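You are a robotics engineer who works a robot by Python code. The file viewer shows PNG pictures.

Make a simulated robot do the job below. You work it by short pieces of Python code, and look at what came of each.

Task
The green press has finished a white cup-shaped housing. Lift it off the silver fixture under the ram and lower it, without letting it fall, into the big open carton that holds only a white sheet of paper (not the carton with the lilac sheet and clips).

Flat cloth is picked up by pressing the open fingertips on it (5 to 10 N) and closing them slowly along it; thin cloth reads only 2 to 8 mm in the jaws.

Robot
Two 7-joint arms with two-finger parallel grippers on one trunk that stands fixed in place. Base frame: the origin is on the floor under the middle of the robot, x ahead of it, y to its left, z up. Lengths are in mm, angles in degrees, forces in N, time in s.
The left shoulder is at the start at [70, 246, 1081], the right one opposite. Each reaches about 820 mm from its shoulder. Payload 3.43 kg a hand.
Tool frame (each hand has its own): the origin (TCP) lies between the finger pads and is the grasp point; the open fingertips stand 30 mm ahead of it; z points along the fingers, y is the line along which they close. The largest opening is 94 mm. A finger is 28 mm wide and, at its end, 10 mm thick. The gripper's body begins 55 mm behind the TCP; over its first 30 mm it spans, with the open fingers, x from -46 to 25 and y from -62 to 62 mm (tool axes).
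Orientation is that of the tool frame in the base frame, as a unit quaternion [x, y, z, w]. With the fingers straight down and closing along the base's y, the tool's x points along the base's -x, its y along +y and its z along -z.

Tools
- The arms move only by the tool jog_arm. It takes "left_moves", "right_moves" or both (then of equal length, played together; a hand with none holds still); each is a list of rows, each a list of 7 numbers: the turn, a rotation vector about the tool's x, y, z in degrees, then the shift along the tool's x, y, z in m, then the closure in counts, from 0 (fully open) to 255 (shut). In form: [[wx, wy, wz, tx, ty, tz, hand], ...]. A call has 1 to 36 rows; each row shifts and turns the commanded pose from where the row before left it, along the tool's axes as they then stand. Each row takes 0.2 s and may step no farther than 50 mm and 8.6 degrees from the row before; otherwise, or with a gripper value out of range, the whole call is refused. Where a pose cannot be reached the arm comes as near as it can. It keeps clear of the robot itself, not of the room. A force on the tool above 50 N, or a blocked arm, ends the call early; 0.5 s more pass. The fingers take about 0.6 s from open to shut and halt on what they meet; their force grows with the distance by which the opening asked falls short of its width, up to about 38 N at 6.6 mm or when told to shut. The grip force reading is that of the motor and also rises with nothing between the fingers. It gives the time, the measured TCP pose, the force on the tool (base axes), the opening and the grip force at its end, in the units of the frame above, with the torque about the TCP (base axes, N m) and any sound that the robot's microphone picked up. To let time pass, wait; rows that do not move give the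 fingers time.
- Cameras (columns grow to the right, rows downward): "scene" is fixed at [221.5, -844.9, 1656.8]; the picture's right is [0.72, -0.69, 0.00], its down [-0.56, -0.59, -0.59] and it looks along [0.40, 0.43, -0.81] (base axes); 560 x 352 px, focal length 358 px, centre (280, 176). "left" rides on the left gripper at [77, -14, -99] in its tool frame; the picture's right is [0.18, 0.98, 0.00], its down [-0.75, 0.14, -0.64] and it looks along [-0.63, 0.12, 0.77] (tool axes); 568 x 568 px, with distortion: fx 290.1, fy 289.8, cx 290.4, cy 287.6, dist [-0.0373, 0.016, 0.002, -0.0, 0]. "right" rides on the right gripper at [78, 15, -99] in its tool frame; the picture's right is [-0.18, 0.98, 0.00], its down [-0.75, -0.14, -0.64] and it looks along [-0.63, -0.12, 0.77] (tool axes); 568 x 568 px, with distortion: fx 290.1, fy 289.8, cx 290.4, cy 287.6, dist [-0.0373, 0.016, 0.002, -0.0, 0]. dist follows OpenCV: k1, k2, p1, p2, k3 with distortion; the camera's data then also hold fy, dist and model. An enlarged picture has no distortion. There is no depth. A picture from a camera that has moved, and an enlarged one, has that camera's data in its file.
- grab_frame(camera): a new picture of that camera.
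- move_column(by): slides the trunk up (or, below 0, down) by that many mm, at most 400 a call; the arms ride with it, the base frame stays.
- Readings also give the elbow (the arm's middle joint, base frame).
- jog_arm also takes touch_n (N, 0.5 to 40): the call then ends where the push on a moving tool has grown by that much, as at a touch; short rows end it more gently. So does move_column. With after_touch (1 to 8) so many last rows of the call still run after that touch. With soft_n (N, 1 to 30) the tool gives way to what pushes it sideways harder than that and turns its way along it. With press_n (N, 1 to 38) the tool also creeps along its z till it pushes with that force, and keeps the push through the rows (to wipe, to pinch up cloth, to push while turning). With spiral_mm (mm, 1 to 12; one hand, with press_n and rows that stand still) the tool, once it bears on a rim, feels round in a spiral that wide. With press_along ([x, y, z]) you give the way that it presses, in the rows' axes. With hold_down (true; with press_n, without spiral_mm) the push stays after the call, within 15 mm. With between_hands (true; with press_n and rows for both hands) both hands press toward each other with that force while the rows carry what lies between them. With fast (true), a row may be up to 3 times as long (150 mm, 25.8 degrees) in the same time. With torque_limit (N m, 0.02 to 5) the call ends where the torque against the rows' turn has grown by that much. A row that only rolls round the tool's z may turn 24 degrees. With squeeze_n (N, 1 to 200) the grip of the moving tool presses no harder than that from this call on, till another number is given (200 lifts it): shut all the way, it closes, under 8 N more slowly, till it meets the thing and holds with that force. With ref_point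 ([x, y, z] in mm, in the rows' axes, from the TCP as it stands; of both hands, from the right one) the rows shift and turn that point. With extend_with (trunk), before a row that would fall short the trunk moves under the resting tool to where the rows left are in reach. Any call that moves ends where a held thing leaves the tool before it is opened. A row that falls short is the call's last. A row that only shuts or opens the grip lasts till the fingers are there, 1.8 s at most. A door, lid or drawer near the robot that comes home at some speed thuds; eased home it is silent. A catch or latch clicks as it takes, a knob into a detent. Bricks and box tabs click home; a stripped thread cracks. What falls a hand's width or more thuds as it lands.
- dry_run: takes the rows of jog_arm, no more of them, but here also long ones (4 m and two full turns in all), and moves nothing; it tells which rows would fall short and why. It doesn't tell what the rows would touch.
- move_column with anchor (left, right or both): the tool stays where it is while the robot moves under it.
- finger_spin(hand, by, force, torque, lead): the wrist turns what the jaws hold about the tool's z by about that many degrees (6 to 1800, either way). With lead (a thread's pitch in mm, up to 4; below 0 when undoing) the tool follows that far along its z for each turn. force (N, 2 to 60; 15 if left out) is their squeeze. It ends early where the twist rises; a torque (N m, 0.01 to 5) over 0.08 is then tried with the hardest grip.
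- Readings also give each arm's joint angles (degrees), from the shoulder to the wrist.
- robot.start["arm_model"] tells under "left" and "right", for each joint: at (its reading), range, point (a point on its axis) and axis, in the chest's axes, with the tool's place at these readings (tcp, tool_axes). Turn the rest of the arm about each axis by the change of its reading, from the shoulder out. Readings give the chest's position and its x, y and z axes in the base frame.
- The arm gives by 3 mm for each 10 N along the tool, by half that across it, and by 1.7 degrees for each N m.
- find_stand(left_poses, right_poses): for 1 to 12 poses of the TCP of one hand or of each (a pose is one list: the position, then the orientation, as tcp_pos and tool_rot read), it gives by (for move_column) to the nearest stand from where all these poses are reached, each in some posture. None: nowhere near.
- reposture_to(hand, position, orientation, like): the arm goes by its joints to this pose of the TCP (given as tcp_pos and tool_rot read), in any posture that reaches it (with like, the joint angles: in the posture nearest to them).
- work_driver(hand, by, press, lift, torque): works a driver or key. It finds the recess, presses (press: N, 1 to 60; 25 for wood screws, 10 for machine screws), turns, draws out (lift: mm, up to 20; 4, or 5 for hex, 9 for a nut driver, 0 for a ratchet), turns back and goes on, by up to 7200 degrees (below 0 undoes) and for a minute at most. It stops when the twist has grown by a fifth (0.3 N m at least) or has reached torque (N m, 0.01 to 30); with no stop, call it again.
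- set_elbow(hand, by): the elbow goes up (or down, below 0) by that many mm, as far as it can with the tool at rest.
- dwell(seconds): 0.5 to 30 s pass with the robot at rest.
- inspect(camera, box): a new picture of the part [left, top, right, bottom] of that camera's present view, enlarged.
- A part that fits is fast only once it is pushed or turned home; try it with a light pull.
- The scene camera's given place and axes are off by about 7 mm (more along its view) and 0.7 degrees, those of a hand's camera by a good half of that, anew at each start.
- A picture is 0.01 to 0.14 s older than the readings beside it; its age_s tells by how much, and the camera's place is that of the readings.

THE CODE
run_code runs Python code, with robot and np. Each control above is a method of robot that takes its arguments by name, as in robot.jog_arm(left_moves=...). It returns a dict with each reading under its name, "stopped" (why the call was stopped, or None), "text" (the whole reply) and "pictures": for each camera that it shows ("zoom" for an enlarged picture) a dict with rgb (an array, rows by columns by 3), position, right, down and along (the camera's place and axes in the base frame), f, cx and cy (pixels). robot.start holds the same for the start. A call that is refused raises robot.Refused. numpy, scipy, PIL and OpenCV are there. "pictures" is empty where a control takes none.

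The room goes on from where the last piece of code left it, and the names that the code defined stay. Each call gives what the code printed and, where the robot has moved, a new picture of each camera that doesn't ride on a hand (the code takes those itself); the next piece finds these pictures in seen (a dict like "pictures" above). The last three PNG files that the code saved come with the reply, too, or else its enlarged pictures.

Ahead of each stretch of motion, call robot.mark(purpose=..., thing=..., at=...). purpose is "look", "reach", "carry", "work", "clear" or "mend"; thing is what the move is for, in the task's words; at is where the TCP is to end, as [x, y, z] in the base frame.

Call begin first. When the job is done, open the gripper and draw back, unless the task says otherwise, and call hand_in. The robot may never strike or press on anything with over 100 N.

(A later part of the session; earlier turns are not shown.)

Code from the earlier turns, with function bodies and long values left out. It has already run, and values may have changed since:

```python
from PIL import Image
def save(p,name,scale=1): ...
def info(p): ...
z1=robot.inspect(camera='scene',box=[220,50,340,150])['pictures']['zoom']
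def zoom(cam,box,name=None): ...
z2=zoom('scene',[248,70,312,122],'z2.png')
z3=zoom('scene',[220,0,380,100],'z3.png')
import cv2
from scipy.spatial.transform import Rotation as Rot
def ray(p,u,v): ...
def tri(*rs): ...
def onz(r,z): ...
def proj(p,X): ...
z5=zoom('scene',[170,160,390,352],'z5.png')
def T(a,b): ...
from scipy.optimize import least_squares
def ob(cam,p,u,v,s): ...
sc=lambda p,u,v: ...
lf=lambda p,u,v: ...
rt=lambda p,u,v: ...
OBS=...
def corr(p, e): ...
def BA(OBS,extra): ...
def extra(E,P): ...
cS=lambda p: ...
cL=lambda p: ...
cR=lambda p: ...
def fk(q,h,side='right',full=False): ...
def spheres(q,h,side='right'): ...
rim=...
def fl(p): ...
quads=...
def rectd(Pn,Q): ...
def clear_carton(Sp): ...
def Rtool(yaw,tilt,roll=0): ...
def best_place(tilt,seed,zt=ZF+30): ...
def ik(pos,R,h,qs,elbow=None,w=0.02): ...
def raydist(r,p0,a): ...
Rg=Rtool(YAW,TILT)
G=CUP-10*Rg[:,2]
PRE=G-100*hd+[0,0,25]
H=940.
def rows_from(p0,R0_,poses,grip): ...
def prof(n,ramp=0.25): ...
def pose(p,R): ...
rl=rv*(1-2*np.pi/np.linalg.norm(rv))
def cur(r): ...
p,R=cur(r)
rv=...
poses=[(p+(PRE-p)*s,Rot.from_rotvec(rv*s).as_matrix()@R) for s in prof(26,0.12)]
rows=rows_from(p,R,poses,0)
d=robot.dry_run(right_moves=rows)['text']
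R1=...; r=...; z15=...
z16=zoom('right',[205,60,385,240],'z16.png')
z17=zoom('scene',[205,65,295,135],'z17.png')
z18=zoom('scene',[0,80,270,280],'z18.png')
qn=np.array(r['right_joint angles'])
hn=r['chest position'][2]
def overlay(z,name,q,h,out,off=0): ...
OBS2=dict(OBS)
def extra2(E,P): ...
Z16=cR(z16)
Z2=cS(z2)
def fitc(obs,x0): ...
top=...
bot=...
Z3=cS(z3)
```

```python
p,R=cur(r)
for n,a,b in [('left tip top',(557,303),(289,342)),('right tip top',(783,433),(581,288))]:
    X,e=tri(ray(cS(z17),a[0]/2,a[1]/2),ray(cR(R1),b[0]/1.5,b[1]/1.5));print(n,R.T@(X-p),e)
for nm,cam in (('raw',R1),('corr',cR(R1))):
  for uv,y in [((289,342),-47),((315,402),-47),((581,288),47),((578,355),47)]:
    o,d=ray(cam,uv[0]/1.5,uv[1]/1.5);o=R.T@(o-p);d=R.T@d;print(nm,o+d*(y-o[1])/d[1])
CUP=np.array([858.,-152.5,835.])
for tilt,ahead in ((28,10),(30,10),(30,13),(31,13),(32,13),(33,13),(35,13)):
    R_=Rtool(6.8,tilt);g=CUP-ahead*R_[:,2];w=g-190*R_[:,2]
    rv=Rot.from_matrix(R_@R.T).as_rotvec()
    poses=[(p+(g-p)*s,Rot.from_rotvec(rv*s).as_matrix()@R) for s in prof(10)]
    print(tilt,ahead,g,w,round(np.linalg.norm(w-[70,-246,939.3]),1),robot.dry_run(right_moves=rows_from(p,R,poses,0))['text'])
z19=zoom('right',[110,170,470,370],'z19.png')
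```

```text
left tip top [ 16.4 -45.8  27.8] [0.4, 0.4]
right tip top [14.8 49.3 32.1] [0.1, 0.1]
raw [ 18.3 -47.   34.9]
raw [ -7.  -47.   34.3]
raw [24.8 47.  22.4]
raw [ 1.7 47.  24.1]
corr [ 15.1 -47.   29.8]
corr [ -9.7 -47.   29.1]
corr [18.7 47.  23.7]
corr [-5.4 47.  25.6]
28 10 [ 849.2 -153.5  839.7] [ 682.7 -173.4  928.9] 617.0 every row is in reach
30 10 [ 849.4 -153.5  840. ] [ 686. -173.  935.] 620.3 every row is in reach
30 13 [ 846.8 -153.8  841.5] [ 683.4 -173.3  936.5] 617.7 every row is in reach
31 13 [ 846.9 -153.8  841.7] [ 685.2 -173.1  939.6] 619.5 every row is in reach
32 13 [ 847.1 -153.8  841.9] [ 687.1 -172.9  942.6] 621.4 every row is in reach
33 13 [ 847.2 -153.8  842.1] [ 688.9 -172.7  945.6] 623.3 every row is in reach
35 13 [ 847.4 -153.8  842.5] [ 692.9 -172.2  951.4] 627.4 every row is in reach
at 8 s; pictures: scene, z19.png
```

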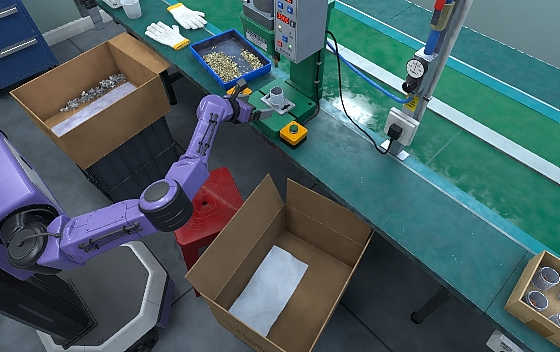

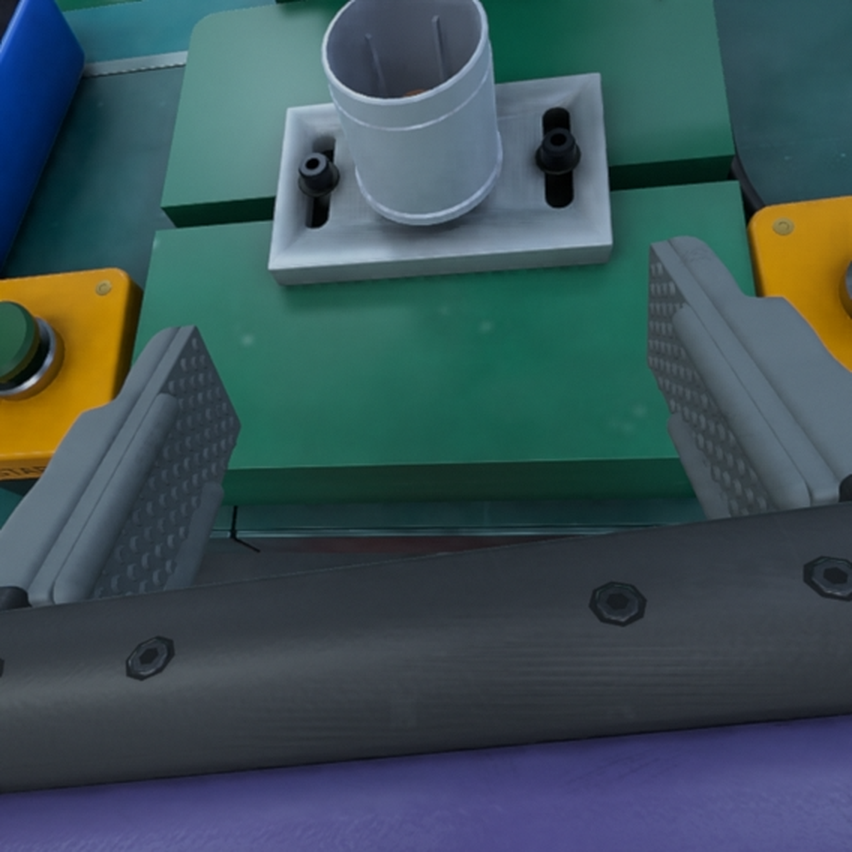

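```python
CUP=np.array([857.5,-151.8,835.])
Rg=Rtool(6.8,31);G=CUP-13*Rg[:,2]
def line(p,R,p1,R1,n,ramp=0.25):
    rv=Rot.from_matrix(R1@R.T).as_rotvec()
    return [(p+(p1-p)*s,Rot.from_rotvec(rv*s).as_matrix()@R) for s in prof(n,ramp)]
robot.mark(purpose='reach',thing='white cup-shaped housing',at=[float(v) for v in G])
p,R=cur(r)
r=robot.jog_arm(right_moves=rows_from(p,R,line(p,R,G,Rg,9,0.35),np.linspace(0,60,9)));print(r['text'])
R2=robot.grab_frame(camera='right')['pictures']['right'];save(R2,'r2.png',1.5)
z20=zoom('scene',[215,40,325,130],'z20.png')
```

```text
t: 10.5
left_tcp_pos: [528.5, 363.4, 1045.1]
left_tool_rot: [0.0, 1.0, 0.0, 0.0]
left_force: [-0.6, -0.5, 0.1]
left_wrist_torque: [0.02, 0.0, -0.02]
left_finger_gap: 94.1
left_finger_force: 0.1
left_joint angles: [154.2, 32.5, 28.1, 65.5, 3.4, -124.2, 51.5]
left_elbow: [202.6, 389.7, 1154.3]
right_tcp_pos: [848.0, -152.8, 843.5]
right_tool_rot: [0.871, 0.048, 0.489, -0.029]
right_force: [-0.5, 0.5, 0.3]
right_wrist_torque: [0.02, 0.0, -0.01]
right_finger_gap: 72.0
right_finger_force: 0.1
right_joint angles: [93.3, 7.1, 78.0, 26.7, 71.9, 36.4, 15.2]
right_elbow: [361.5, -254.0, 950.5]
right joints allow a turn about the tool's z of: [160.0, -190.0]
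trunk travel left (down, up): [-520.0, 320.0]
chest position: [0.2, -0.2, 939.3]
chest axes: [[1.0, 0.0, -0.0003], [0.0, 1.0, -0.0001], [0.0003, 0.0001, 1.0]]
at 10 s; pictures: scene, r2.png, z20.png
```

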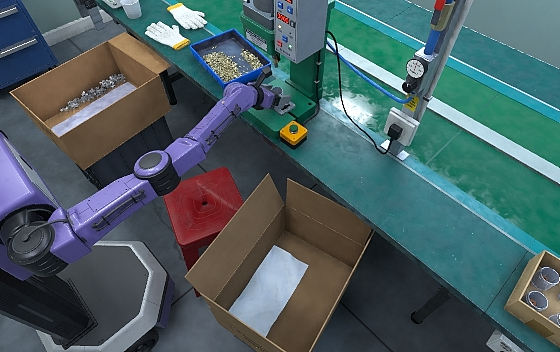

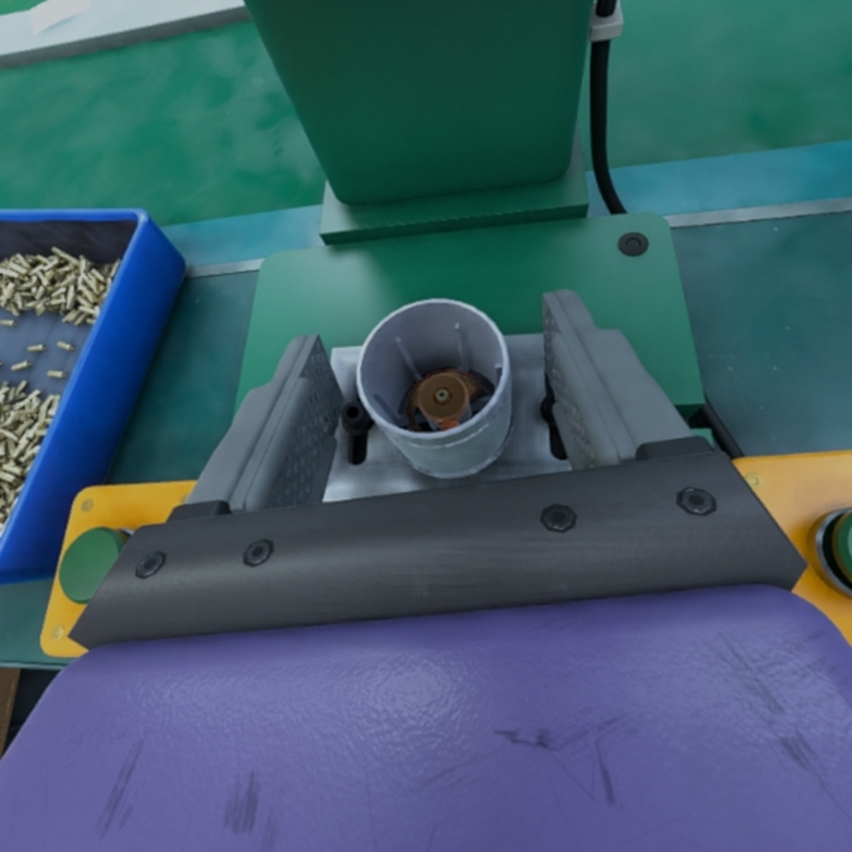

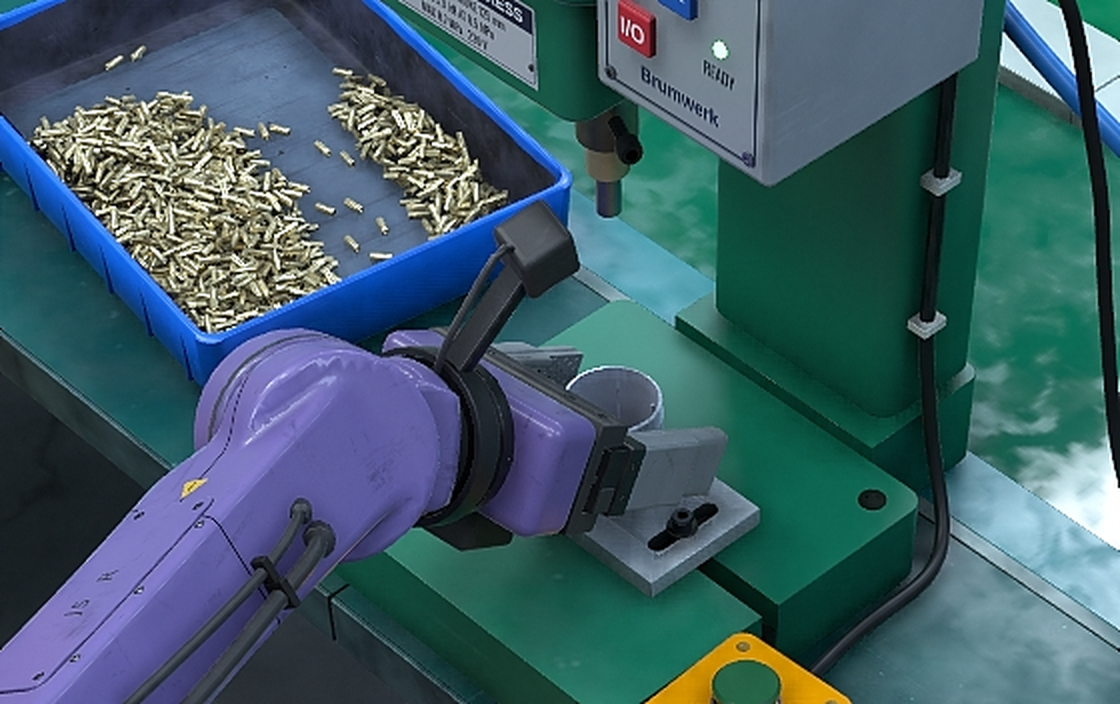

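```python
z21=zoom('right',[190,160,390,360],'z21.png')
top2=[(cR(R2),u/1.5,v/1.5) for u,v in [(357,375),(375,330),(405,306),(440,299),(480,312),(503,337),(510,368),(497,402),(465,427),(425,436),(385,425),(365,402)]]
c,e=fitc(top[:14]+top2,[855,-150,848,22]);print(c,e)
p,R=cur(r);print(R.T@(c[:3]-p),R.T@(c[:3]-[0,0,15]-p))
```

```text
[ 858.  -152.9  851.3   21.4] 0.5598181665509152
[11.8  1.1  4.5] [-1.   1.2 12.3]
at 10 s; pictures: z21.png
```

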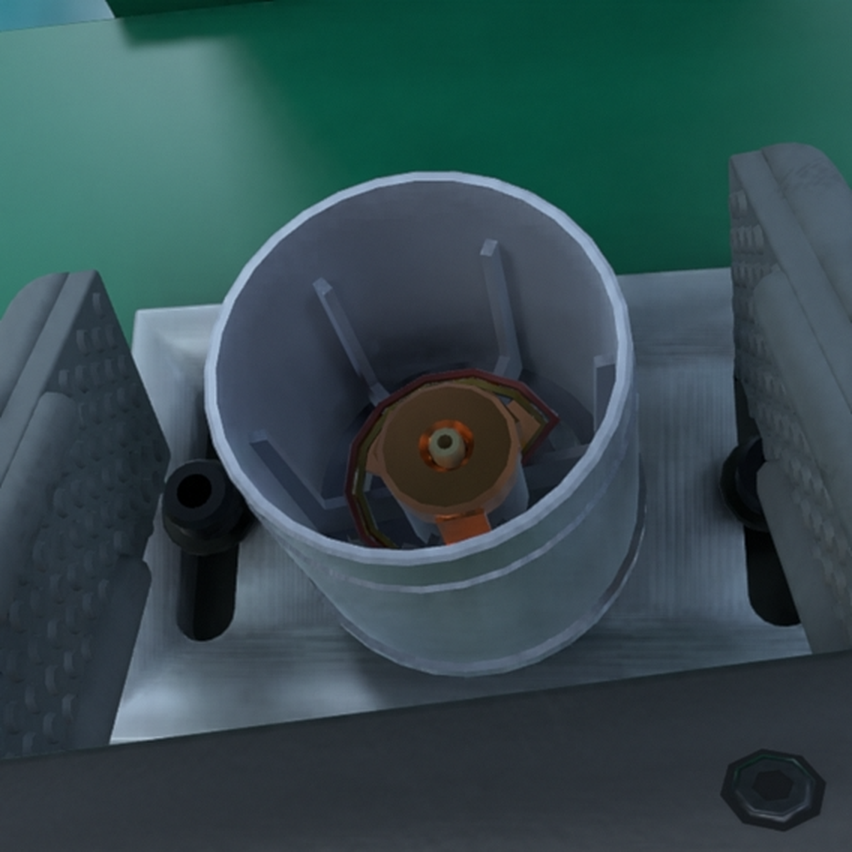

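```python
def brief(r):
    print({k:r[k] for k in ['t','stopped','right_tcp_pos','right_tool_rot','right_force','right_wrist_torque','right_finger_gap','right_finger_force','right_joint angles','right_elbow','chest position','left_tcp_pos'] if k in r})
    print([l for l in r['text'].split('\n') if not l.startswith(('left_','right_','chest','t:','trunk'))])
r=robot.jog_arm(right_moves=[[0,0,0,0,0,0,255]],squeeze_n=20);brief(r)
r_grip=r
if 38<r['right_finger_gap']<48:
    p,R=cur(r);up=p+[0,0,36]
    robot.mark(purpose='carry',thing='white cup-shaped housing',at=[float(v) for v in up])
    r=robot.jog_arm(right_moves=rows_from(p,R,line(p,R,up,R,7,0.2),255),touch_n=12);brief(r)
R3=robot.grab_frame(camera='right')['pictures']['right'];save(R3,'r3.png',1.5)
z22=zoom('scene',[235,45,315,120],'z22.png')
```

```text
{'t': 12.1, 'stopped': None, 'right_tcp_pos': [847.6, -152.5, 843.9], 'right_tool_rot': [0.87, 0.047, 0.49, -0.031], 'right_force': [0.1, 0.0, 0.5], 'right_wrist_torque': [-0.05, -0.01, -0.02], 'right_finger_gap': 44.8, 'right_finger_force': 17.5, 'right_joint angles': [93.4, 7.6, 77.8, 27.6, 71.5, 36.0, 16.4], 'right_elbow': [360.1, -255.1, 948.1], 'chest position': [0.1, -0.2, 939.4], 'left_tcp_pos': [528.3, 363.4, 1045.2]}
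["right joints allow a turn about the tool's z of: [160.0, -190.0]"]
{'t': 14.1, 'stopped': None, 'right_tcp_pos': [848.3, -153.7, 879.6], 'right_tool_rot': [0.87, 0.048, 0.49, -0.032], 'right_force': [0.4, -0.3, -0.5], 'right_wrist_torque': [0.02, 0.0, -0.02], 'right_finger_gap': 44.7, 'right_finger_force': 17.9, 'right_joint angles': [96.0, 6.3, 79.3, 24.9, 73.9, 39.5, 10.9], 'right_elbow': [360.3, -247.1, 961.8], 'chest position': [0.2, -0.1, 939.3], 'left_tcp_pos': [528.5, 363.6, 1045.0]}
["right joints allow a turn about the tool's z of: [160.0, -180.0]"]
at 14 s; pictures: scene, r3.png, z22.png
```

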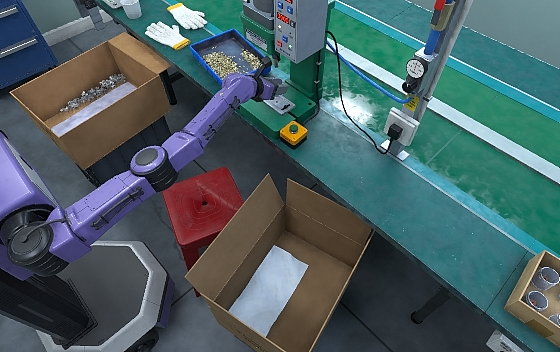

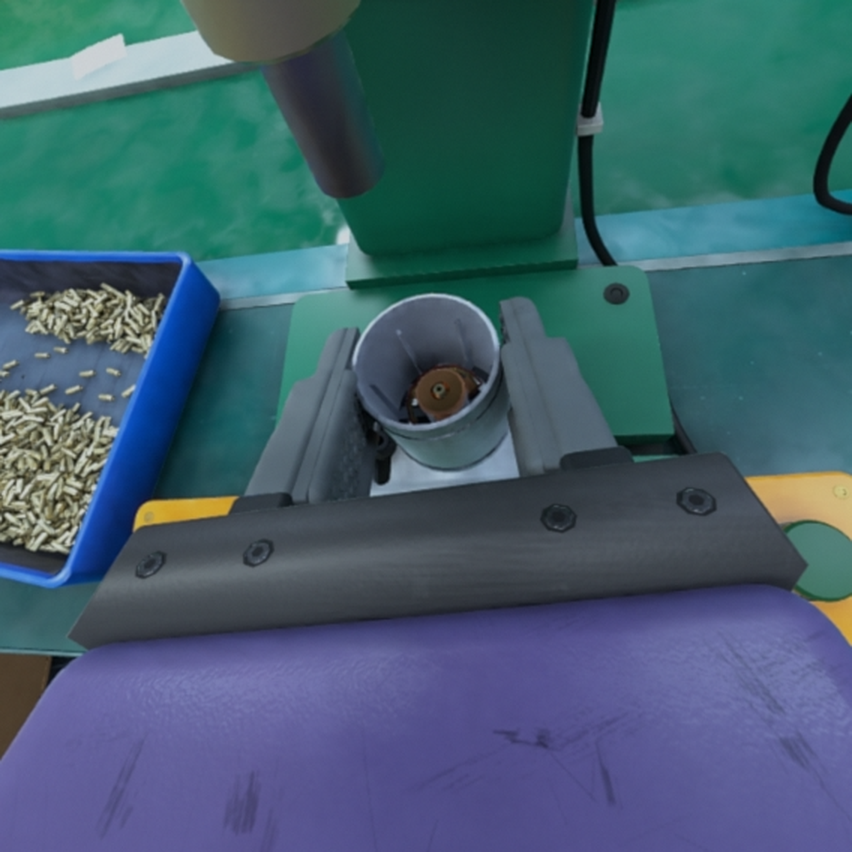

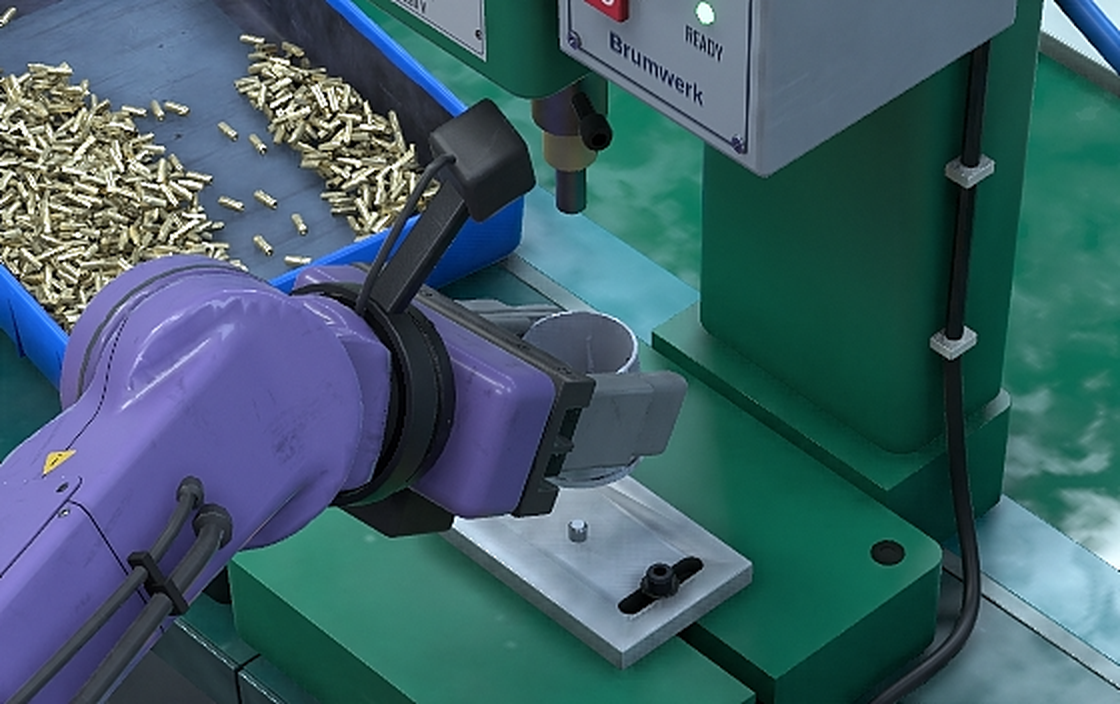

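```python
sh=np.array([3.5,-2,0.5])
quads=[[v+sh for v in Q] for Q in quads]; rim={k:v+sh for k,v in rim.items()}
def spheres(q,h,side='right'):
    tcp,Rt,p,a,Ts=fk(q,h,side,True)
    S=[];N=[]
    def add(c,r,n): S.append(np.r_[c,r]);N.append(n)
    ua=(p[2]-p[1]);ua/=np.linalg.norm(ua)
    for s in (0,50,100,150,200,240): add(p[1]+ua*s,52,'upper')
    for s in (-28,0,28): add(p[3]+a[3]*s,50,'elbow')
    fa=p[5]-p[4];L=np.linalg.norm(fa);fa/=L
    for s in (-75,-50,-20): add(p[4]+fa*s,52,'fore0')
    for s in np.linspace(10,L-30,8): add(p[4]+fa*s,42,'fore')
    add(p[5],52,'wrist')
    for s in (-160,-130): add(tcp+Rt@[0,0,s],42,'flange')
    for y in (-35,0,35):
        for z in (-75,-100): add(tcp+Rt@[-10,y,z],40,'body')
    add(tcp+Rt@[84,15,-108],25,'cam')
    for y in (-52,52):
        for z in (-35,-10,18): add(tcp+Rt@[0,y,z],16,'finger')
    return np.array(S),N
res_=best_place(31.2,np.r_[[97,34,-9,81,143,-64,35],720/5,0],zt=320);x=res_.x
t,R_,p_,a_,_=fk(x[:7],x[7]*5,full=True);Sp,N=spheres(x[:7],x[7]*5);D=clear_carton(Sp)
print(x[:7],'h',x[7]*5,'clear',x[8],'tcp',t,'yaw',np.degrees(np.arctan2(R_[1,2],R_[0,2])),'elbow',p_[3],'wrist',p_[5])
print([(N[i],int(D[:,i].argmin()),round(D[:,i].min())) for i in range(len(N)) if D[:,i].min()<x[8]+15])
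qn=np.array(r['right_joint angles']);hn=939.3
p,R=cur(r)
def bez(Pn,s):
    Pn=np.array(Pn,float)
    while len(Pn)>1: Pn=Pn[:-1]*(1-s)+Pn[1:]*s
    return Pn[0]
def jac(q,h):
    t,Rr,pp,a,_=fk(q,h,full=True)
    return t,Rr,np.vstack([np.cross(a,t-pp).T/1000,a.T])
def track(q,h,poses,sub=3):
    out=[];q=q.copy()
    for pp,Rr in poses:
        for k in range(sub):
            t,Rc,J=jac(q,h);e=np.r_[(pp-t)/1000,Rot.from_matrix(Rr@Rc.T).as_rotvec()]
            if k<sub-1: e=e/(sub-1-k)
            q=q+np.degrees(J.T@np.linalg.solve(J@J.T+1e-6*np.eye(6),e))
        out.append(q.copy())
    return np.array(out)
# check the predictor on the last move
pa,Ra=fk(np.array([106.7,33.7,68.7,79.5,43.4,45.9,50.8]),hn)
print(track(np.array([106.7,33.7,68.7,79.5,43.4,45.9,50.8]),hn,line(pa,Ra,np.array([848.0,-152.8,843.5]),Rg,20))[-1])
END=t+[0,0,hn-x[7]*5]
for ymid in (-60,-30,0,30):
    ctrl=[np.r_[p,0],np.r_[p-[200,30,0],0],[600,-330,890,ymid],[END[0],END[1]-60,860,ymid],[END[0],END[1]-20,700,ymid/2],np.r_[END,0]]
    ss=[bez(ctrl,s) for s in np.linspace(0,1,61)[1:]]
    Q=track(qn,hn,[(c[:3],Rot.from_euler('z',c[3],degrees=True).as_matrix()@R) for c in ss])
    print(ymid)
    for q in Q[9::10]: print('  ',q,fk(q,hn,full=True)[2][3],round(clear_carton(spheres(q,hn)[0]).min()))
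    print('  final clear',clear_carton(spheres(Q[-1],x[7]*5)[0]).min())
```

```text
[ 97.   33.   -8.9  75.4 142.4 -56.   37.6] h 719.6676068009581 clear 26.21023413967972 tcp [ 578.6 -493.5  320. ] yaw 5.95145545542764 elbow [ 311.1 -407.8  720.2] wrist [ 416.9 -510.2  418.4]
[('elbow', 3, 27), ('elbow', 0, 35), ('elbow', 0, 26), ('fore0', 3, 34), ('fore0', 3, 26), ('fore0', 3, 26), ('fore', 0, 36), ('fore', 0, 33), ('fore', 0, 31), ('fore', 0, 29), ('fore', 0, 26), ('fore', 0, 27), ('fore', 4, 35), ('body', 4, 33), ('body', 4, 31)]
[92.9  6.7 78.7 25.8 72.  35.9 14.2]
-60
   [114.1  38.   63.3  87.8  36.7  57.9  60.8] [ 297.9 -403.2 1027. ] 212
   [123.2  50.6  54.7 105.2  24.3  78.5  69.7] [ 248.  -454.4 1035.8] 203
   [126.   63.5  47.5 110.   16.2  82.8  71.1] [ 201.2 -495.4 1010.7] 182
   [121.8  76.1  43.1 108.9   9.8  67.5  73.6] [ 156.2 -522.3  967.9] 146
   [108.7  79.2  40.3 100.   -1.9  36.1  91.4] [ 145.8 -526.8  941.5] 98
   [ 64.5  69.5  69.2  74.9 -94.8  16.5 179.4] [ 179.5 -507.6  875.2] 37
  final clear -41.052818189227004
-30
   [112.8  40.8  65.1  88.4  40.1  52.1  55.6] [ 292.2 -414.8 1019.7] 212
   [120.1  60.1  59.4 107.9  29.1  62.2  59.3] [ 220.5 -484.4 1009.8] 204
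   [121.4  77.3  55.2 112.8  24.2  59.5  55.5] [ 152.6 -523.1  970.6] 181
   [116.7  86.8  51.1 108.4  23.1  42.9  55.8] [ 112.4 -533.8  940.3] 153
   [102.4  83.2  48.1  96.9   3.7  18.7  84.8] [ 128.4 -530.9  932.2] 110
   [  48.1   70.5   91.4   74.9 -102.8   10.7  183.1] [ 162.4 -509.   856.6] 29
  final clear -32.81371577936408
0
   [111.5  43.2  66.9  88.4  45.3  46.3  48.8] [ 287.2 -424.3 1012.7] 213
   [117.2  66.6  63.1 106.7  44.5  45.3  41.8] [ 199.  -501.3  991.1] 204
   [118.1  84.   59.9 108.4  55.   37.6  23.4] [ 125.2 -531.3  952.5] 178
   [113.7  90.2  55.3 101.7  70.   24.1   7.8] [  97.2 -535.7  933.3] 155
   [102.2  83.7  48.2  91.6  79.9   1.8  10.6] [ 125.8 -531.4  931.5] 115
   [ 33.9  69.6 110.5  74.9  64.4  -6.   18.1] [ 148.7 -507.6  839.6] 21
  final clear -38.54476126639054
30
   [110.1  45.1  68.6  87.6  52.7  40.9  39.9] [ 283.  -431.8 1006.3] 214
   [113.9  69.5  66.6 101.5  75.4  34.3   7.8] [ 189.9 -507.7  980. ] 200
   [109.4  83.6  68.6  97.5 106.2  37.1 -37.1] [ 129.1 -530.7  949.1] 176
   [102.3  87.1  66.1  89.4 127.3  34.7 -62.9] [ 112.2 -533.9  936.5] 152
   [ 86.4  83.1  65.3  84.2 162.7  18.5 -87.8] [ 129.8 -530.2  923.1] 115
   [  26.5   68.3  120.9   74.9  214.7    3.7 -140.8] [ 141.1 -505.5  829. ] 16
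  final clear -41.97328544973286
at 14 s; pictures: none, as the robot has not moved
```

```python
qP=x[:7].copy();hP=x[7]*5
tE,RE=fk(qP,hn)
ABOVE=np.array([tE[0],tE[1]-15,745.])
qA=track(qP,hn,line(tE,RE,ABOVE,RE,30))[-1];print('qA',qA,fk(qA,hn,full=True)[2][3])
OUT=np.array([715,-200,885.])
ctrl=[p,p-[70,9,-3],OUT]
posesOut=[(bez(ctrl,s),R) for s in prof(7,0.3)]
qO=track(qn,hn,[(bez(ctrl,s),R) for s in np.linspace(0,1,40)])[-1];print('qO',qO)
for name,qs in (('from OUT',qO),('direct',qn)):
  print(name)
  for s in np.linspace(0,1,11):
    q=qs+(qA-qs)*s;t,R_=fk(q,hn);upv=R_@R.T@[0,0,1]
    print('  ',t,'cup tilt',round(np.degrees(np.arccos(min(1,upv[2])))),'clear',round(clear_carton(spheres(q,hn)[0]).min()))
```

```text
qA [136.3  25.2 -29.5  97.8 125.3 -49.8  51.6] [ 264.5 -382.6 1106.4]
qO [111.8  42.7  67.4  89.1  44.7  47.8  49.2]
from OUT
   [ 715. -200.  885.] cup tilt 0 clear 218
   [ 704.  -188.9  834.6] cup tilt 4 clear 169
   [ 689.7 -189.6  788.8] cup tilt 8 clear 121
   [ 674.1 -201.3  749.5] cup tilt 11 clear 78
   [ 658.8 -223.4  718.3] cup tilt 13 clear 42
   [ 644.7 -254.8  696.2] cup tilt 15 clear 23
   [ 632.1 -294.4  684. ] cup tilt 15 clear 42
   [ 620.5 -341.1  682.3] cup tilt 13 clear 17
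   [ 609.  -393.6  691.7] cup tilt 11 clear 44
   [ 595.6 -450.2  712.5] cup tilt 6 clear 98
   [ 578.6 -508.5  745. ] cup tilt 0 clear 160
direct
   [ 847.4 -152.8  879.5] cup tilt 0 clear 246
   [ 847.2 -133.4  896.8] cup tilt 8 clear 263
   [ 841.3 -124.7  895.3] cup tilt 13 clear 262
   [ 831.5 -131.2  879.1] cup tilt 16 clear 244
   [ 817.9 -155.1  854. ] cup tilt 17 clear 211
   [ 799.1 -195.6  825.5] cup tilt 17 clear 171
   [ 773.6 -250.   798.4] cup tilt 15 clear 134
   [ 739.4 -313.8  775.8] cup tilt 12 clear 100
   [ 695.5 -381.6  759.4] cup tilt 9 clear 82
   [ 641.7 -448.1  749.4] cup tilt 5 clear 112
   [ 578.6 -508.5  745. ] cup tilt 0 clear 160
at 14 s; pictures: none, as the robot has not moved
```

```python
def boxd(Sp,lo,hi): 
    d=np.maximum(np.maximum(np.array(lo)-Sp[:,:3],Sp[:,:3]-np.array(hi)),0);return (np.linalg.norm(d,axis=1)-Sp[:,3]).min()
print('bench edge',onz(ray(cS(z1),142,235),745),onz(ray(cS(z5),905/2,240/2),745))
def cl_all(q,h):
    Sp,N=spheres(q,h);t,R_=fk(q,h)
    Sp=np.vstack([Sp,np.r_[t+R_@R.T@[10,0,-20],33]])
    return [round(v) for v in (clear_carton(Sp).min(),boxd(Sp,[750,-1500,700],[1500,1500,748]),boxd(Sp,[765,-325,740],[960,25,812]),boxd(Sp,[785,-300,1045],[1100,-80,1500]),boxd(Sp,[843,-180,945],[875,-138,1100]))]
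for OUT in (np.array([745,-175,883.]),):
  qO=track(qn,hn,line(p,R,OUT,R,40))[-1]
  for AB in (np.array([tE[0],tE[1],820.]),np.array([tE[0],tE[1],860.]),np.array([tE[0]+20,tE[1]+20,860.])):
    qA=track(qP,hn,line(tE,RE,AB,RE,40))[-1];print(OUT,AB,qO,qA)
    for s in np.linspace(0,1,9):
        q=qO+(qA-qO)*s;t,R_=fk(q,hn);upv=R_@R.T@[0,0,1]
        print('  ',t,'tilt',round(np.degrees(np.arccos(min(1,upv[2])))),cl_all(q,hn))
```

```text
bench edge [753.6 -73.3 745. ] [ 748.4 -676.5  745. ]
[ 745. -175.  883.] [ 578.6 -493.5  820. ] [109.1  34.9  68.6  79.4  47.5  46.2  47.8] [147.4  18.4 -32.9 102.7 117.2 -46.3  60.8]
   [ 745. -175.  883.] tilt 0 [211, 82, 19, 68, 87]
   [ 729.2 -159.3  838.2] tilt 4 [176, 38, -6, 96, 127]
   [ 710.7 -165.2  796.7] tilt 7 [137, 9, 7, 130, 137]
   [ 691.6 -190.9  763.6] tilt 9 [94, 10, 25, 161, 157]
   [ 672.9 -233.3  743.2] tilt 11 [56, 29, 44, 185, 187]
   [ 654.6 -288.6  737.9] tilt 11 [40, 49, 65, 201, 229]
   [ 634.8 -353.   749.2] tilt 10 [72, 71, 94, 223, 284]
   [ 610.7 -422.6  777. ] tilt 6 [127, 99, 141, 262, 330]
   [ 578.6 -493.5  820. ] tilt 0 [196, 137, 195, 320, 372]
[ 745. -175.  883.] [ 578.6 -493.5  860. ] [109.1  34.9  68.6  79.4  47.5  46.2  47.8] [151.7  15.2 -34.9 102.8 110.9 -45.9  69. ]
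   [ 745. -175.  883.] tilt 0 [211, 82, 19, 68, 87]
   [ 730.2 -157.2  843.3] tilt 3 [181, 43, -5, 93, 125]
   [ 713.1 -162.2  806. ] tilt 6 [146, 14, 5, 123, 137]
   [ 695.6 -188.4  777. ] tilt 9 [106, 13, 21, 151, 152]
   [ 678.4 -232.2  760.9] tilt 10 [72, 23, 38, 170, 179]
   [ 660.7 -289.2  760.6] tilt 11 [62, 43, 58, 182, 219]
   [ 640.3 -354.8  777.6] tilt 9 [98, 68, 89, 202, 276]
   [ 614.2 -424.3  811.4] tilt 6 [154, 102, 138, 245, 312]
   [ 578.6 -493.5  860. ] tilt 0 [224, 153, 198, 294, 360]
[ 745. -175.  883.] [ 598.6 -473.5  860. ] [109.1  34.9  68.6  79.4  47.5  46.2  47.8] [150.7  14.5 -31.  101.6 111.4 -41.9  68.1]
   [ 745. -175.  883.] tilt 0 [211, 82, 19, 68, 87]
   [ 730.5 -155.9  845.1] tilt 3 [184, 44, -5, 92, 124]
   [ 714.1 -158.5  809.6] tilt 6 [151, 16, 4, 120, 135]
   [ 697.9 -181.4  781.7] tilt 8 [114, 14, 19, 146, 149]
   [ 682.6 -221.5  765.8] tilt 10 [80, 20, 34, 164, 171]
   [ 667.4 -274.9  764.9] tilt 10 [67, 36, 51, 175, 206]
   [ 650.5 -337.4  780.5] tilt 9 [94, 59, 75, 188, 257]
   [ 628.9 -405.   812.7] tilt 6 [143, 88, 118, 224, 291]
   [ 598.6 -473.5  860. ] tilt 0 [208, 136, 171, 273, 333]
at 14 s; pictures: none, as the robot has not moved
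```

```python
def swivel(q,h):
    _,_,pp,_,_=fk(q,h,full=True);u=pp[5]-pp[1];u/=np.linalg.norm(u);e=pp[3]-pp[1];e-=u*(e@u)
    upv=np.array([0,0,1.])-u*u[2];upv/=np.linalg.norm(upv);return np.degrees(np.arctan2(e@np.cross(u,upv),e@upv))
def selfmove(q,h,target):
    t0,R0_=fk(q,h);q=q.copy();out=[q.copy()]
    for i in range(1500):
        s=swivel(q,h)
        if abs(s-target)<0.5: break
        n=np.linalg.svd(jac(q,h)[2])[2][-1]
        if (swivel(q+n*0.1,h)-s)*(target-s)<0: n=-n
        q=track(q+n*0.5,h,[(t0,R0_)],2)[-1];out.append(q.copy())
    return np.array(out)
print('now',swivel(qn,hn),'wanted',swivel(qP,hn))
Qs=selfmove(qn,hn,0)
for q in Qs[::len(Qs)//6]: print(q,round(swivel(q,hn)),fk(q,hn,full=True)[2][3])
ctrl=[p,p-[200,30,0],[600,-330,890],[END[0],END[1]-60,860],[END[0],END[1]-20,700],END]
ss=[bez(ctrl,s) for s in np.linspace(0,1,121)[1:]]
for sw in (0,20):
    q1=selfmove(qn,hn,sw)[-1]
    Q=track(q1,hn,[(c,R) for c in ss]);print(sw)
    for q in Q[9::10]: print('  ',fk(q,hn)[0],q,round(swivel(q,hn)),cl_all(q,hn))
    print('  final clear',clear_carton(spheres(Q[-1],hP)[0]).min())
```

```text
now 78.88114135189672 wanted -6.061846467427595
[96.   6.3 79.3 24.9 73.9 39.5 10.9] 79 [ 359.1 -248.8  964.4]
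[99.2  5.3 64.9 24.9 89.1 36.1 11.7] 64 [ 358.2 -245.9  973.4]
[101.9   3.6  51.1  24.9 104.9  33.   11. ] 50 [ 357.1 -241.   981.2]
[104.1   1.4  38.   24.9 121.4  30.3   8.7] 37 [ 356.  -234.7  987.3]
[105.6  -1.1  25.7  24.9 138.2  28.3   4.9] 25 [ 354.9 -227.6  991.5]
[106.6  -3.7  14.   24.9 155.2  27.1  -0.1] 12 [ 353.8 -220.1  994.1]
[107.   -6.4   2.6  24.9 172.3  26.6  -5.9] 1 [ 352.9 -212.5  994.9]
0
   [ 774.8 -174.   880. ] [131.3  -2.8   5.4  69.1 177.1   4.   -1. ] 2 [216, 79, 15, 43, 70]
   [ 718.4 -208.1  880. ] [142.1   3.3   5.9  88.4 176.8  -5.2  -1.2] 6 [193, 81, 27, 94, 112]
   [ 675.8 -252.8  877.7] [149.1  11.8   4.3 100.1 173.4  -9.9  -3.3] 12 [182, 94, 58, 136, 160]
   [ 644.1 -303.6  871. ] [154.   21.8   0.9 106.7 167.6 -11.4  -6.7] 20 [175, 108, 85, 170, 202]
   [ 621.  -356.   858.3] [157.7  32.5  -3.4 109.1 160.2 -10.4 -11. ] 28 [172, 116, 107, 207, 247]
   [ 604.6 -405.2  838. ] [160.4  43.6  -7.3 108.4 152.3  -7.7 -15.7] 37 [172, 119, 138, 247, 293]
   [ 593.4 -447.2  809.1] [161.7  54.4  -9.7 105.6 144.9  -4.6 -20.6] 45 [167, 119, 160, 287, 337]
   [ 586.1 -478.8  771. ] [160.3  64.7  -9.3 101.7 138.5  -2.1 -25.6] 53 [155, 121, 181, 324, 378]
   [ 581.7 -498.   723.6] [151.8  74.4  -2.   97.  133.3  -0.8 -30.3] 59 [142, 125, 197, 360, 416]
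   [ 579.5 -504.9  668. ] [113.8  82.1  34.9  91.6 127.4  -0.5 -33.7] 66 [115, 136, 215, 396, 453]
   [ 578.7 -501.7  605.7] [ 37.8  78.3 111.4  84.6 119.3   0.7 -36.8] 75 [67, 165, 243, 434, 484]
   [ 578.6 -493.5  539.6] [ 14.1  64.  140.1  74.9 117.8   5.7 -53.1] 89 [6, 196, 281, 478, 510]
  final clear -35.795778305864175
20
   [ 774.8 -174.   880. ] [131.1  -0.8   8.1  69.1 147.3   4.6  25.6] 6 [216, 79, 15, 43, 70]
   [ 718.4 -208.1  880. ] [142.4   0.3   3.2  88.4 150.5  -6.2  28.9] 2 [193, 81, 27, 94, 112]
   [ 675.8 -252.8  877.7] [149.3   5.6  -0.1 100.1 149.2 -12.2  27.8] 5 [182, 94, 58, 136, 160]
   [ 644.1 -303.6  871. ] [153.8  13.8  -3.9 106.7 144.  -15.3  25.6] 11 [175, 108, 85, 170, 202]
   [ 621.  -356.   858.3] [156.7  23.7  -8.1 109.1 135.9 -15.8  23.4] 18 [172, 116, 107, 207, 247]
   [ 604.6 -405.2  838. ] [158.4  34.2 -11.6 108.4 125.6 -14.7  22.1] 26 [172, 119, 138, 247, 293]
   [ 593.4 -447.2  809.1] [158.5  44.4 -13.8 105.6 114.5 -13.4  22.6] 33 [167, 119, 160, 287, 337]
   [ 586.1 -478.8  771. ] [155.2  51.8 -14.1 101.7 105.9 -14.8  24.7] 37 [155, 121, 181, 324, 378]
   [ 581.7 -498.   723.6] [146.8  56.6 -11.2  97.  104.8 -18.7  23.5] 37 [142, 125, 197, 360, 416]
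   [ 579.5 -504.9  668. ] [132.8  59.7  -3.3  91.6 108.2 -23.5  20. ] 36 [115, 136, 215, 396, 453]
   [ 578.7 -501.7  605.7] [114.1  58.6   7.3  84.6 113.9 -30.5  18.6] 32 [79, 165, 243, 434, 484]
   [ 578.6 -493.5  539.6] [ 95.   53.4  16.5  74.9 119.5 -37.8  21. ] 25 [61, 196, 281, 478, 510]
  final clear -37.91797452563732
at 14 s; pictures: none, as the robot has not moved
```

```python
for M in (np.array([660,-290,885.]),np.array([625,-380,880.]),np.array([605,-440,870.])):
  ctrl=[p,p-[170,20,-5],M]
  QM=track(qn,hn,[(bez(ctrl,s),R) for s in np.linspace(0,1,60)]);qM=QM[-1]
  print('M',M,qM,np.min([cl_all(q,hn) for q in QM[::3]],0))
  for AB in (np.array([tE[0],tE[1],720.]),np.array([tE[0],tE[1],660.])):
    qA=track(qP,hn,line(tE,RE,AB,RE,40))[-1];print(AB,qA,swivel(qA,hn))
    for s in np.linspace(0,1,9)[1:]:
        q=qM+(qA-qM)*s;t,R_=fk(q,hn);upv=R_@R.T@[0,0,1]
        print('  ',t,'tilt',round(np.degrees(np.arccos(min(1,upv[2])))),cl_all(q,hn)[:3])
for sw in (-15,-12,-9,-6,-3,0,3,6):
    q=selfmove(qP,hP,sw)[-1];print(sw,q,round(clear_carton(spheres(q,hP)[0]).min(),1))
```

```text
M [ 660. -290.  885.] [117.2  62.3  64.3 103.   46.6  46.1  41.4] [188  79  15  12  16]
[ 578.6 -493.5  720. ] [133.2  25.9 -26.6  98.6 130.5 -49.9  45.9] -3.4417399543971627
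   [ 650.3 -256.4  818.6] tilt 6 [123, 72, 72]
   [ 633.9 -241.4  760.8] tilt 12 [74, 71, 86]
   [ 616.4 -245.5  714. ] tilt 16 [32, 89, 113]
   [ 601.8 -267.9  680.1] tilt 19 [2, 112, 139]
   [ 591.8 -307.2  661. ] tilt 18 [-31, 131, 155]
   [ 586.1 -360.9  659.4] tilt 15 [-1, 137, 171]
   [ 582.7 -425.   678.2] tilt 9 [58, 133, 178]
   [ 578.6 -493.5  720. ] tilt 0 [136, 128, 197]
[ 578.6 -493.5  660. ] [122.7  29.7 -21.4  93.3 136.  -52.5  40.6] -3.585546106966411
   [ 651.3 -261.2  812.1] tilt 7 [116, 68, 72]
   [ 635.5 -249.   748.7] tilt 13 [60, 71, 86]
   [ 618.2 -253.8  696.7] tilt 18 [15, 92, 121]
   [ 603.1 -275.7  657. ] tilt 20 [-7, 123, 138]
   [ 592.1 -313.5  631. ] tilt 20 [-28, 138, 158]
   [ 585.2 -365.4  621. ] tilt 16 [-16, 155, 189]
   [ 581.2 -427.3  629.8] tilt 9 [41, 152, 200]
   [ 578.6 -493.5  660. ] tilt 0 [108, 139, 213]
M [ 625. -380.  880.] [120.1  77.7  62.8 105.8  56.6  42.9  23.8] [185  79  15  12  16]
[ 578.6 -493.5  720. ] [133.2  25.9 -26.6  98.6 130.5 -49.9  45.9] -3.4417399543971627
   [ 627.8 -329.1  821.8] tilt 6 [129, 93, 96]
   [ 620.1 -297.5  768.1] tilt 11 [70, 85, 101]
   [ 607.7 -287.2  721.5] tilt 15 [25, 98, 119]
   [ 595.3 -298.1  685.3] tilt 17 [-12, 117, 148]
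   [ 585.7 -328.7  663. ] tilt 17 [-13, 136, 167]
   [ 580.2 -375.4  658.8] tilt 14 [7, 142, 178]
   [ 578.4 -432.9  676.8] tilt 8 [64, 137, 184]
   [ 578.6 -493.5  720. ] tilt 0 [136, 128, 197]
[ 578.6 -493.5  660. ] [122.7  29.7 -21.4  93.3 136.  -52.5  40.6] -3.585546106966411
   [ 628.1 -335.2  815.5] tilt 6 [124, 90, 96]
   [ 621.  -307.8  756.1] tilt 12 [59, 85, 103]
   [ 609.  -299.6  704.3] tilt 16 [6, 100, 127]
   [ 596.2 -310.7  662.5] tilt 19 [-27, 127, 158]
   [ 585.6 -339.7  633.5] tilt 18 [-15, 149, 180]
   [ 578.7 -383.6  621.1] tilt 15 [-1, 160, 201]
   [ 576.4 -437.3  629. ] tilt 9 [49, 157, 206]
   [ 578.6 -493.5  660. ] tilt 0 [108, 139, 213]
M [ 605. -440.  870.] [120.5  85.9  62.8 104.1  66.   41.1   8.9] [181  79  15  12  16]
[ 578.6 -493.5  720. ] [133.2  25.9 -26.6  98.6 130.5 -49.9  45.9] -3.4417399543971627
   [ 618.2 -381.   819.2] tilt 5 [144, 100, 115]
   [ 618.  -340.2  769.8] tilt 10 [81, 88, 107]
   [ 609.8 -320.7  724.9] tilt 13 [31, 96, 120]
   [ 598.7 -323.4  688.5] tilt 15 [-1, 113, 143]
   [ 588.5 -346.9  665.2] tilt 15 [6, 132, 163]
   [ 581.5 -387.4  659.9] tilt 13 [18, 140, 179]
   [ 578.5 -439.   677.1] tilt 8 [70, 136, 185]
   [ 578.6 -493.5  720. ] tilt 0 [136, 128, 197]
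[ 578.6 -493.5  660. ] [122.7  29.7 -21.4  93.3 136.  -52.5  40.6] -3.585546106966411
   [ 617.8 -387.9  812.9] tilt 5 [142, 98, 118]
   [ 617.8 -352.3  757.6] tilt 10 [75, 89, 109]
   [ 610.  -335.8  707.3] tilt 14 [23, 99, 125]
   [ 598.6 -339.1  665.2] tilt 17 [0, 123, 154]
   [ 587.4 -361.   635.5] tilt 16 [-13, 145, 182]
   [ 579.3 -398.   622.3] tilt 13 [13, 158, 200]
   [ 576.1 -444.7  629.6] tilt 8 [56, 156, 208]
   [ 578.6 -493.5  660. ] tilt 0 [108, 139, 213]
-15 [ 95.7  27.5 -14.9  75.4 148.3 -60.6  43.2] 13.2
-12 [ 96.2  29.5 -12.7  75.4 146.2 -59.   41.1] 18.9
-9 [ 96.7  31.5 -10.6  75.4 144.1 -57.3  39.1] 23.4
-6 [ 97.   33.   -8.9  75.4 142.4 -56.   37.6] 26.2
-3 [ 97.3  34.9  -6.9  75.4 140.5 -54.5  35.8] 21.1
0 [ 97.6  36.7  -5.   75.4 138.7 -53.   34.1] 15.7
3 [ 97.7  38.7  -2.7  75.4 136.6 -51.2  32.2] 9.6
6 [ 97.8  40.7  -0.4  75.4 134.6 -49.4  30.3] 3.4
at 14 s; pictures: none, as the robot has not moved
```

```python
OUT=np.array([735,-178,883.])
qO=track(qn,hn,line(p,R,OUT,R,40))[-1];eO=fk(qO,hn,full=True)[2][3];print(qO,eO,swivel(qO,hn))
for sw in (30,20,10,1):
    q1=selfmove(qO,hn,sw)[-1];print('swivel',sw,q1,'elbow by',fk(q1,hn,full=True)[2][3]-eO)
    for zA in (740,780):
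        qA=track(qP,hn,line(tE,RE,np.array([tE[0],tE[1],zA]),RE,40))[-1]
        path=[q1+(qA-q1)*s for s in np.linspace(0,1,21)]
        print('   zA',zA,qA,np.min([cl_all(q,hn) for q in path],0),[fk(q,hn)[0].round() for q in path[4::4]])
```

```text
[110.   36.9  68.2  82.7  46.   47.1  49. ] [ 306.1 -397.7 1013.8] 72.18330487060375
swivel 30 [133.9  16.9  26.7  82.7  66.9  19.7  78.5] elbow by [-16.2  80.3 101.3]
   zA 740 [136.4  24.5 -28.   99.9 128.2 -49.1  48.2] [71 19  3 78 95] [array([ 715., -233.,  824.]), array([ 688., -292.,  781.]), array([ 657., -355.,  754.]), array([ 621., -422.,  740.]), array([ 579., -493.,  740.])]
   zA 780 [142.2  21.5 -30.7 101.8 123.1 -47.4  53.9] [90 26  5 78 95] [array([ 715., -233.,  833.]), array([ 689., -294.,  798.]), array([ 657., -358.,  778.]), array([ 621., -425.,  773.]), array([ 579., -493.,  780.])]
swivel 20 [136.7  10.4  18.9  82.7  69.   12.9  88.1] elbow by [-20.1 109.  114.9]
   zA 740 [136.4  24.5 -28.   99.9 128.2 -49.1  48.2] [81 24  4 78 95] [array([ 716., -240.,  832.]), array([ 689., -302.,  793.]), array([ 658., -364.,  766.]), array([ 622., -428.,  748.]), array([ 579., -493.,  740.])]
   zA 780 [142.2  21.5 -30.7 101.8 123.1 -47.4  53.9] [103  34   7  78  95] [array([ 716., -241.,  841.]), array([ 689., -305.,  811.]), array([ 658., -368.,  791.]), array([ 621., -430.,  781.]), array([ 579., -493.,  780.])]
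swivel 10 [138.5   3.6  11.6  82.7  62.9   6.2 105.5] elbow by [-23.7 139.3 123.3]
   zA 740 [136.4  24.5 -28.   99.9 128.2 -49.1  48.2] [90 30  7 78 95] [array([ 714., -246.,  837.]), array([ 687., -309.,  801.]), array([ 656., -369.,  773.]), array([ 620., -430.,  754.]), array([ 579., -493.,  740.])]
   zA 780 [142.2  21.5 -30.7 101.8 123.1 -47.4  53.9] [112  41  10  78  95] [array([ 714., -248.,  846.]), array([ 687., -312.,  819.]), array([ 655., -374.,  799.]), array([ 619., -433.,  787.]), array([ 579., -493.,  780.])]
swivel 1 [139.5  -2.5   5.2  82.7  -9.6   2.4 187.1] elbow by [-26.6 167.2 126.2]
   zA 740 [136.4  24.5 -28.   99.9 128.2 -49.1  48.2] [83 36  9 78 95] [array([ 703., -270.,  827.]), array([ 660., -330.,  781.]), array([ 625., -372.,  753.]), array([ 603., -421.,  742.]), array([ 579., -493.,  740.])]
   zA 780 [142.2  21.5 -30.7 101.8 123.1 -47.4  53.9] [108  45  12  78  95] [array([ 703., -272.,  838.]), array([ 661., -336.,  800.]), array([ 626., -381.,  779.]), array([ 602., -427.,  775.]), array([ 579., -493.,  780.])]
at 14 s; pictures: none, as the robot has not moved
```

```python
for OUT in (np.array([700,-190,890.]),np.array([695,-220,890.])):
  qO=track(qn,hn,line(p,R,OUT,R,40))[-1];eO=fk(qO,hn,full=True)[2][3];print(OUT,qO,eO,swivel(qO,hn))
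  for sw in (30,20,12):
    q1=selfmove(qO,hn,sw)[-1];print('swivel',sw,q1,'elbow by',fk(q1,hn,full=True)[2][3]-eO)
    for zA in (750,):
        qA=track(qP,hn,line(tE,RE,np.array([tE[0],tE[1],zA]),RE,40))[-1]
        path=[q1+(qA-q1)*s for s in np.linspace(0,1,21)]
        print('   zA',zA,qA,np.min([cl_all(q,hn) for q in path],0),[fk(q,hn)[0].round() for q in path[4::4]],max(np.degrees(np.arccos(min(1,(fk(q,hn)[1]@R.T)[2,2]))) for q in path))
```

```text
[ 700. -190.  890.] [113.4  43.5  67.2  93.1  42.6  50.4  51.2] [ 283.6 -425.6 1019.6] 73.19098833481915
swivel 30 [140.8  20.2  24.2  93.1  57.3  20.8  87.9] elbow by [-19.3  91.  116.6]
   zA 750 [137.9  23.8 -28.7 100.5 127.  -48.6  49.5] [ 75  47  36 110 120] [array([ 682., -242.,  826.]), array([ 659., -297.,  782.]), array([ 635., -356.,  755.]), array([ 609., -421.,  745.]), array([ 579., -493.,  750.])] 12.327248762927843
swivel 20 [143.7  13.   17.   93.1  53.8  13.9 102.8] elbow by [-23.4 123.1 131.9]
   zA 750 [137.9  23.8 -28.7 100.5 127.  -48.6  49.5] [ 88  52  38 110 120] [array([ 681., -249.,  833.]), array([ 658., -305.,  793.]), array([ 634., -362.,  766.]), array([ 609., -424.,  753.]), array([ 579., -493.,  750.])] 12.605013205114645
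swivel 12 [145.2   7.   11.7  93.1  41.2   9.1 123.9] elbow by [-26.3 150.2 139.8]
   zA 750 [137.9  23.8 -28.7 100.5 127.  -48.6  49.5] [ 92  57  39 110 120] [array([ 679., -255.,  836.]), array([ 653., -311.,  796.]), array([ 630., -365.,  770.]), array([ 607., -424.,  756.]), array([ 579., -493.,  750.])] 14.6408806744711
[ 695. -220.  890.] [113.6  48.4  67.3  94.8  44.   48.9  47.9] [ 268.8 -444.2 1014.1] 75.05876215410085
swivel 30 [143.   22.8  20.8  94.8  55.6  17.6  89.5] elbow by [-14.6  95.6 125.1]
   zA 750 [137.9  23.8 -28.7 100.5 127.  -48.6  49.5] [ 80  54  42 114 129] [array([ 675., -266.,  827.]), array([ 651., -313.,  782.]), array([ 628., -366.,  756.]), array([ 605., -426.,  745.]), array([ 579., -493.,  750.])] 12.435864345436075
swivel 20 [145.5  15.4  13.8  94.8  46.5  11.1 109.5] elbow by [-16.6 128.1 140.5]
   zA 750 [137.9  23.8 -28.7 100.5 127.  -48.6  49.5] [ 89  59  44 114 129] [array([ 673., -273.,  831.]), array([ 648., -321.,  790.]), array([ 625., -371.,  764.]), array([ 604., -427.,  751.]), array([ 579., -493.,  750.])] 13.73422637084849
swivel 12 [146.7   9.3   8.5  94.8  20.8   7.2 143.3] elbow by [-17.9 155.9 148.7]
   zA 750 [137.9  23.8 -28.7 100.5 127.  -48.6  49.5] [ 88  64  46 114 129] [array([ 668., -283.,  830.]), array([ 638., -330.,  787.]), array([ 615., -373.,  762.]), array([ 598., -425.,  751.]), array([ 579., -493.,  750.])] 18.105983056572704
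at 14 s; pictures: none, as the robot has not moved
```

```python
PLACE=[float(tE[0]),float(tE[1]),321.]
robot.mark(purpose='carry',thing='white cup-shaped housing',at=PLACE)
OUT=np.array([700,-190,890.]);Rc=R.copy()
ctrl=[p,p-[80,12,0],OUT]
r=robot.jog_arm(right_moves=rows_from(p,R,[(bez(ctrl,s),R) for s in prof(8,0.3)],255));brief(r)
if r['stopped'] is None:
    qO=np.array(r['right_joint angles']);hn=r['chest position'][2]
    by=fk(selfmove(qO,hn,23)[-1],hn,full=True)[2][3][2]-fk(qO,hn,full=True)[2][3][2];print(by)
    r=robot.set_elbow(hand='right',by=float(by));brief(r)
    q1=np.array(r['right_joint angles']);print(swivel(q1,hn))
    path=[q1+(qA-q1)*s for s in np.linspace(0,1,21)]
    print(qA,np.min([cl_all(q,hn) for q in path],0),[fk(q,hn)[0].round() for q in path[4::4]])
R4=robot.grab_frame(camera='right')['pictures']['right'];save(R4,'r4.png',1.5)
```

```text
{'t': 16.1, 'stopped': None, 'right_tcp_pos': [699.3, -190.2, 890.0], 'right_tool_rot': [0.87, 0.047, 0.49, -0.031], 'right_force': [-1.2, 0.0, -0.4], 'right_wrist_torque': [-0.02, 0.01, -0.01], 'right_finger_gap': 44.7, 'right_finger_force': 17.9, 'right_joint angles': [114.5, 43.5, 65.9, 93.6, 42.6, 50.0, 52.4], 'right_elbow': [281.9, -425.4, 1020.7], 'chest position': [0.1, -0.4, 939.3], 'left_tcp_pos': [528.3, 363.3, 1045.1]}
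["right joints allow a turn about the tool's z of: [170.0, -360.0]"]
125.46034577923103
{'t': 17.7, 'stopped': None, 'right_tcp_pos': [699.2, -190.3, 889.9], 'right_tool_rot': [0.87, 0.047, 0.49, -0.031], 'right_force': [-1.0, 0.1, -0.8], 'right_wrist_torque': [0.04, 0.01, 0.05], 'right_finger_gap': 44.7, 'right_finger_force': 18.0, 'right_joint angles': [142.2, 18.0, 21.8, 93.7, 55.5, 18.9, 93.3], 'right_elbow': [264.3, -325.4, 1144.4], 'chest position': [-0.1, -0.6, 940.4], 'left_tcp_pos': [528.5, 363.2, 1045.1]}
[]
27.179668406365902
[137.9  23.8 -28.7 100.5 127.  -48.6  49.5] [ 79  50  38 112 122] [array([ 680., -245.,  829.]), array([ 657., -300.,  785.]), array([ 633., -358.,  759.]), array([ 608., -422.,  747.]), array([ 579., -493.,  750.])]
at 18 s; pictures: scene, r4.png
```

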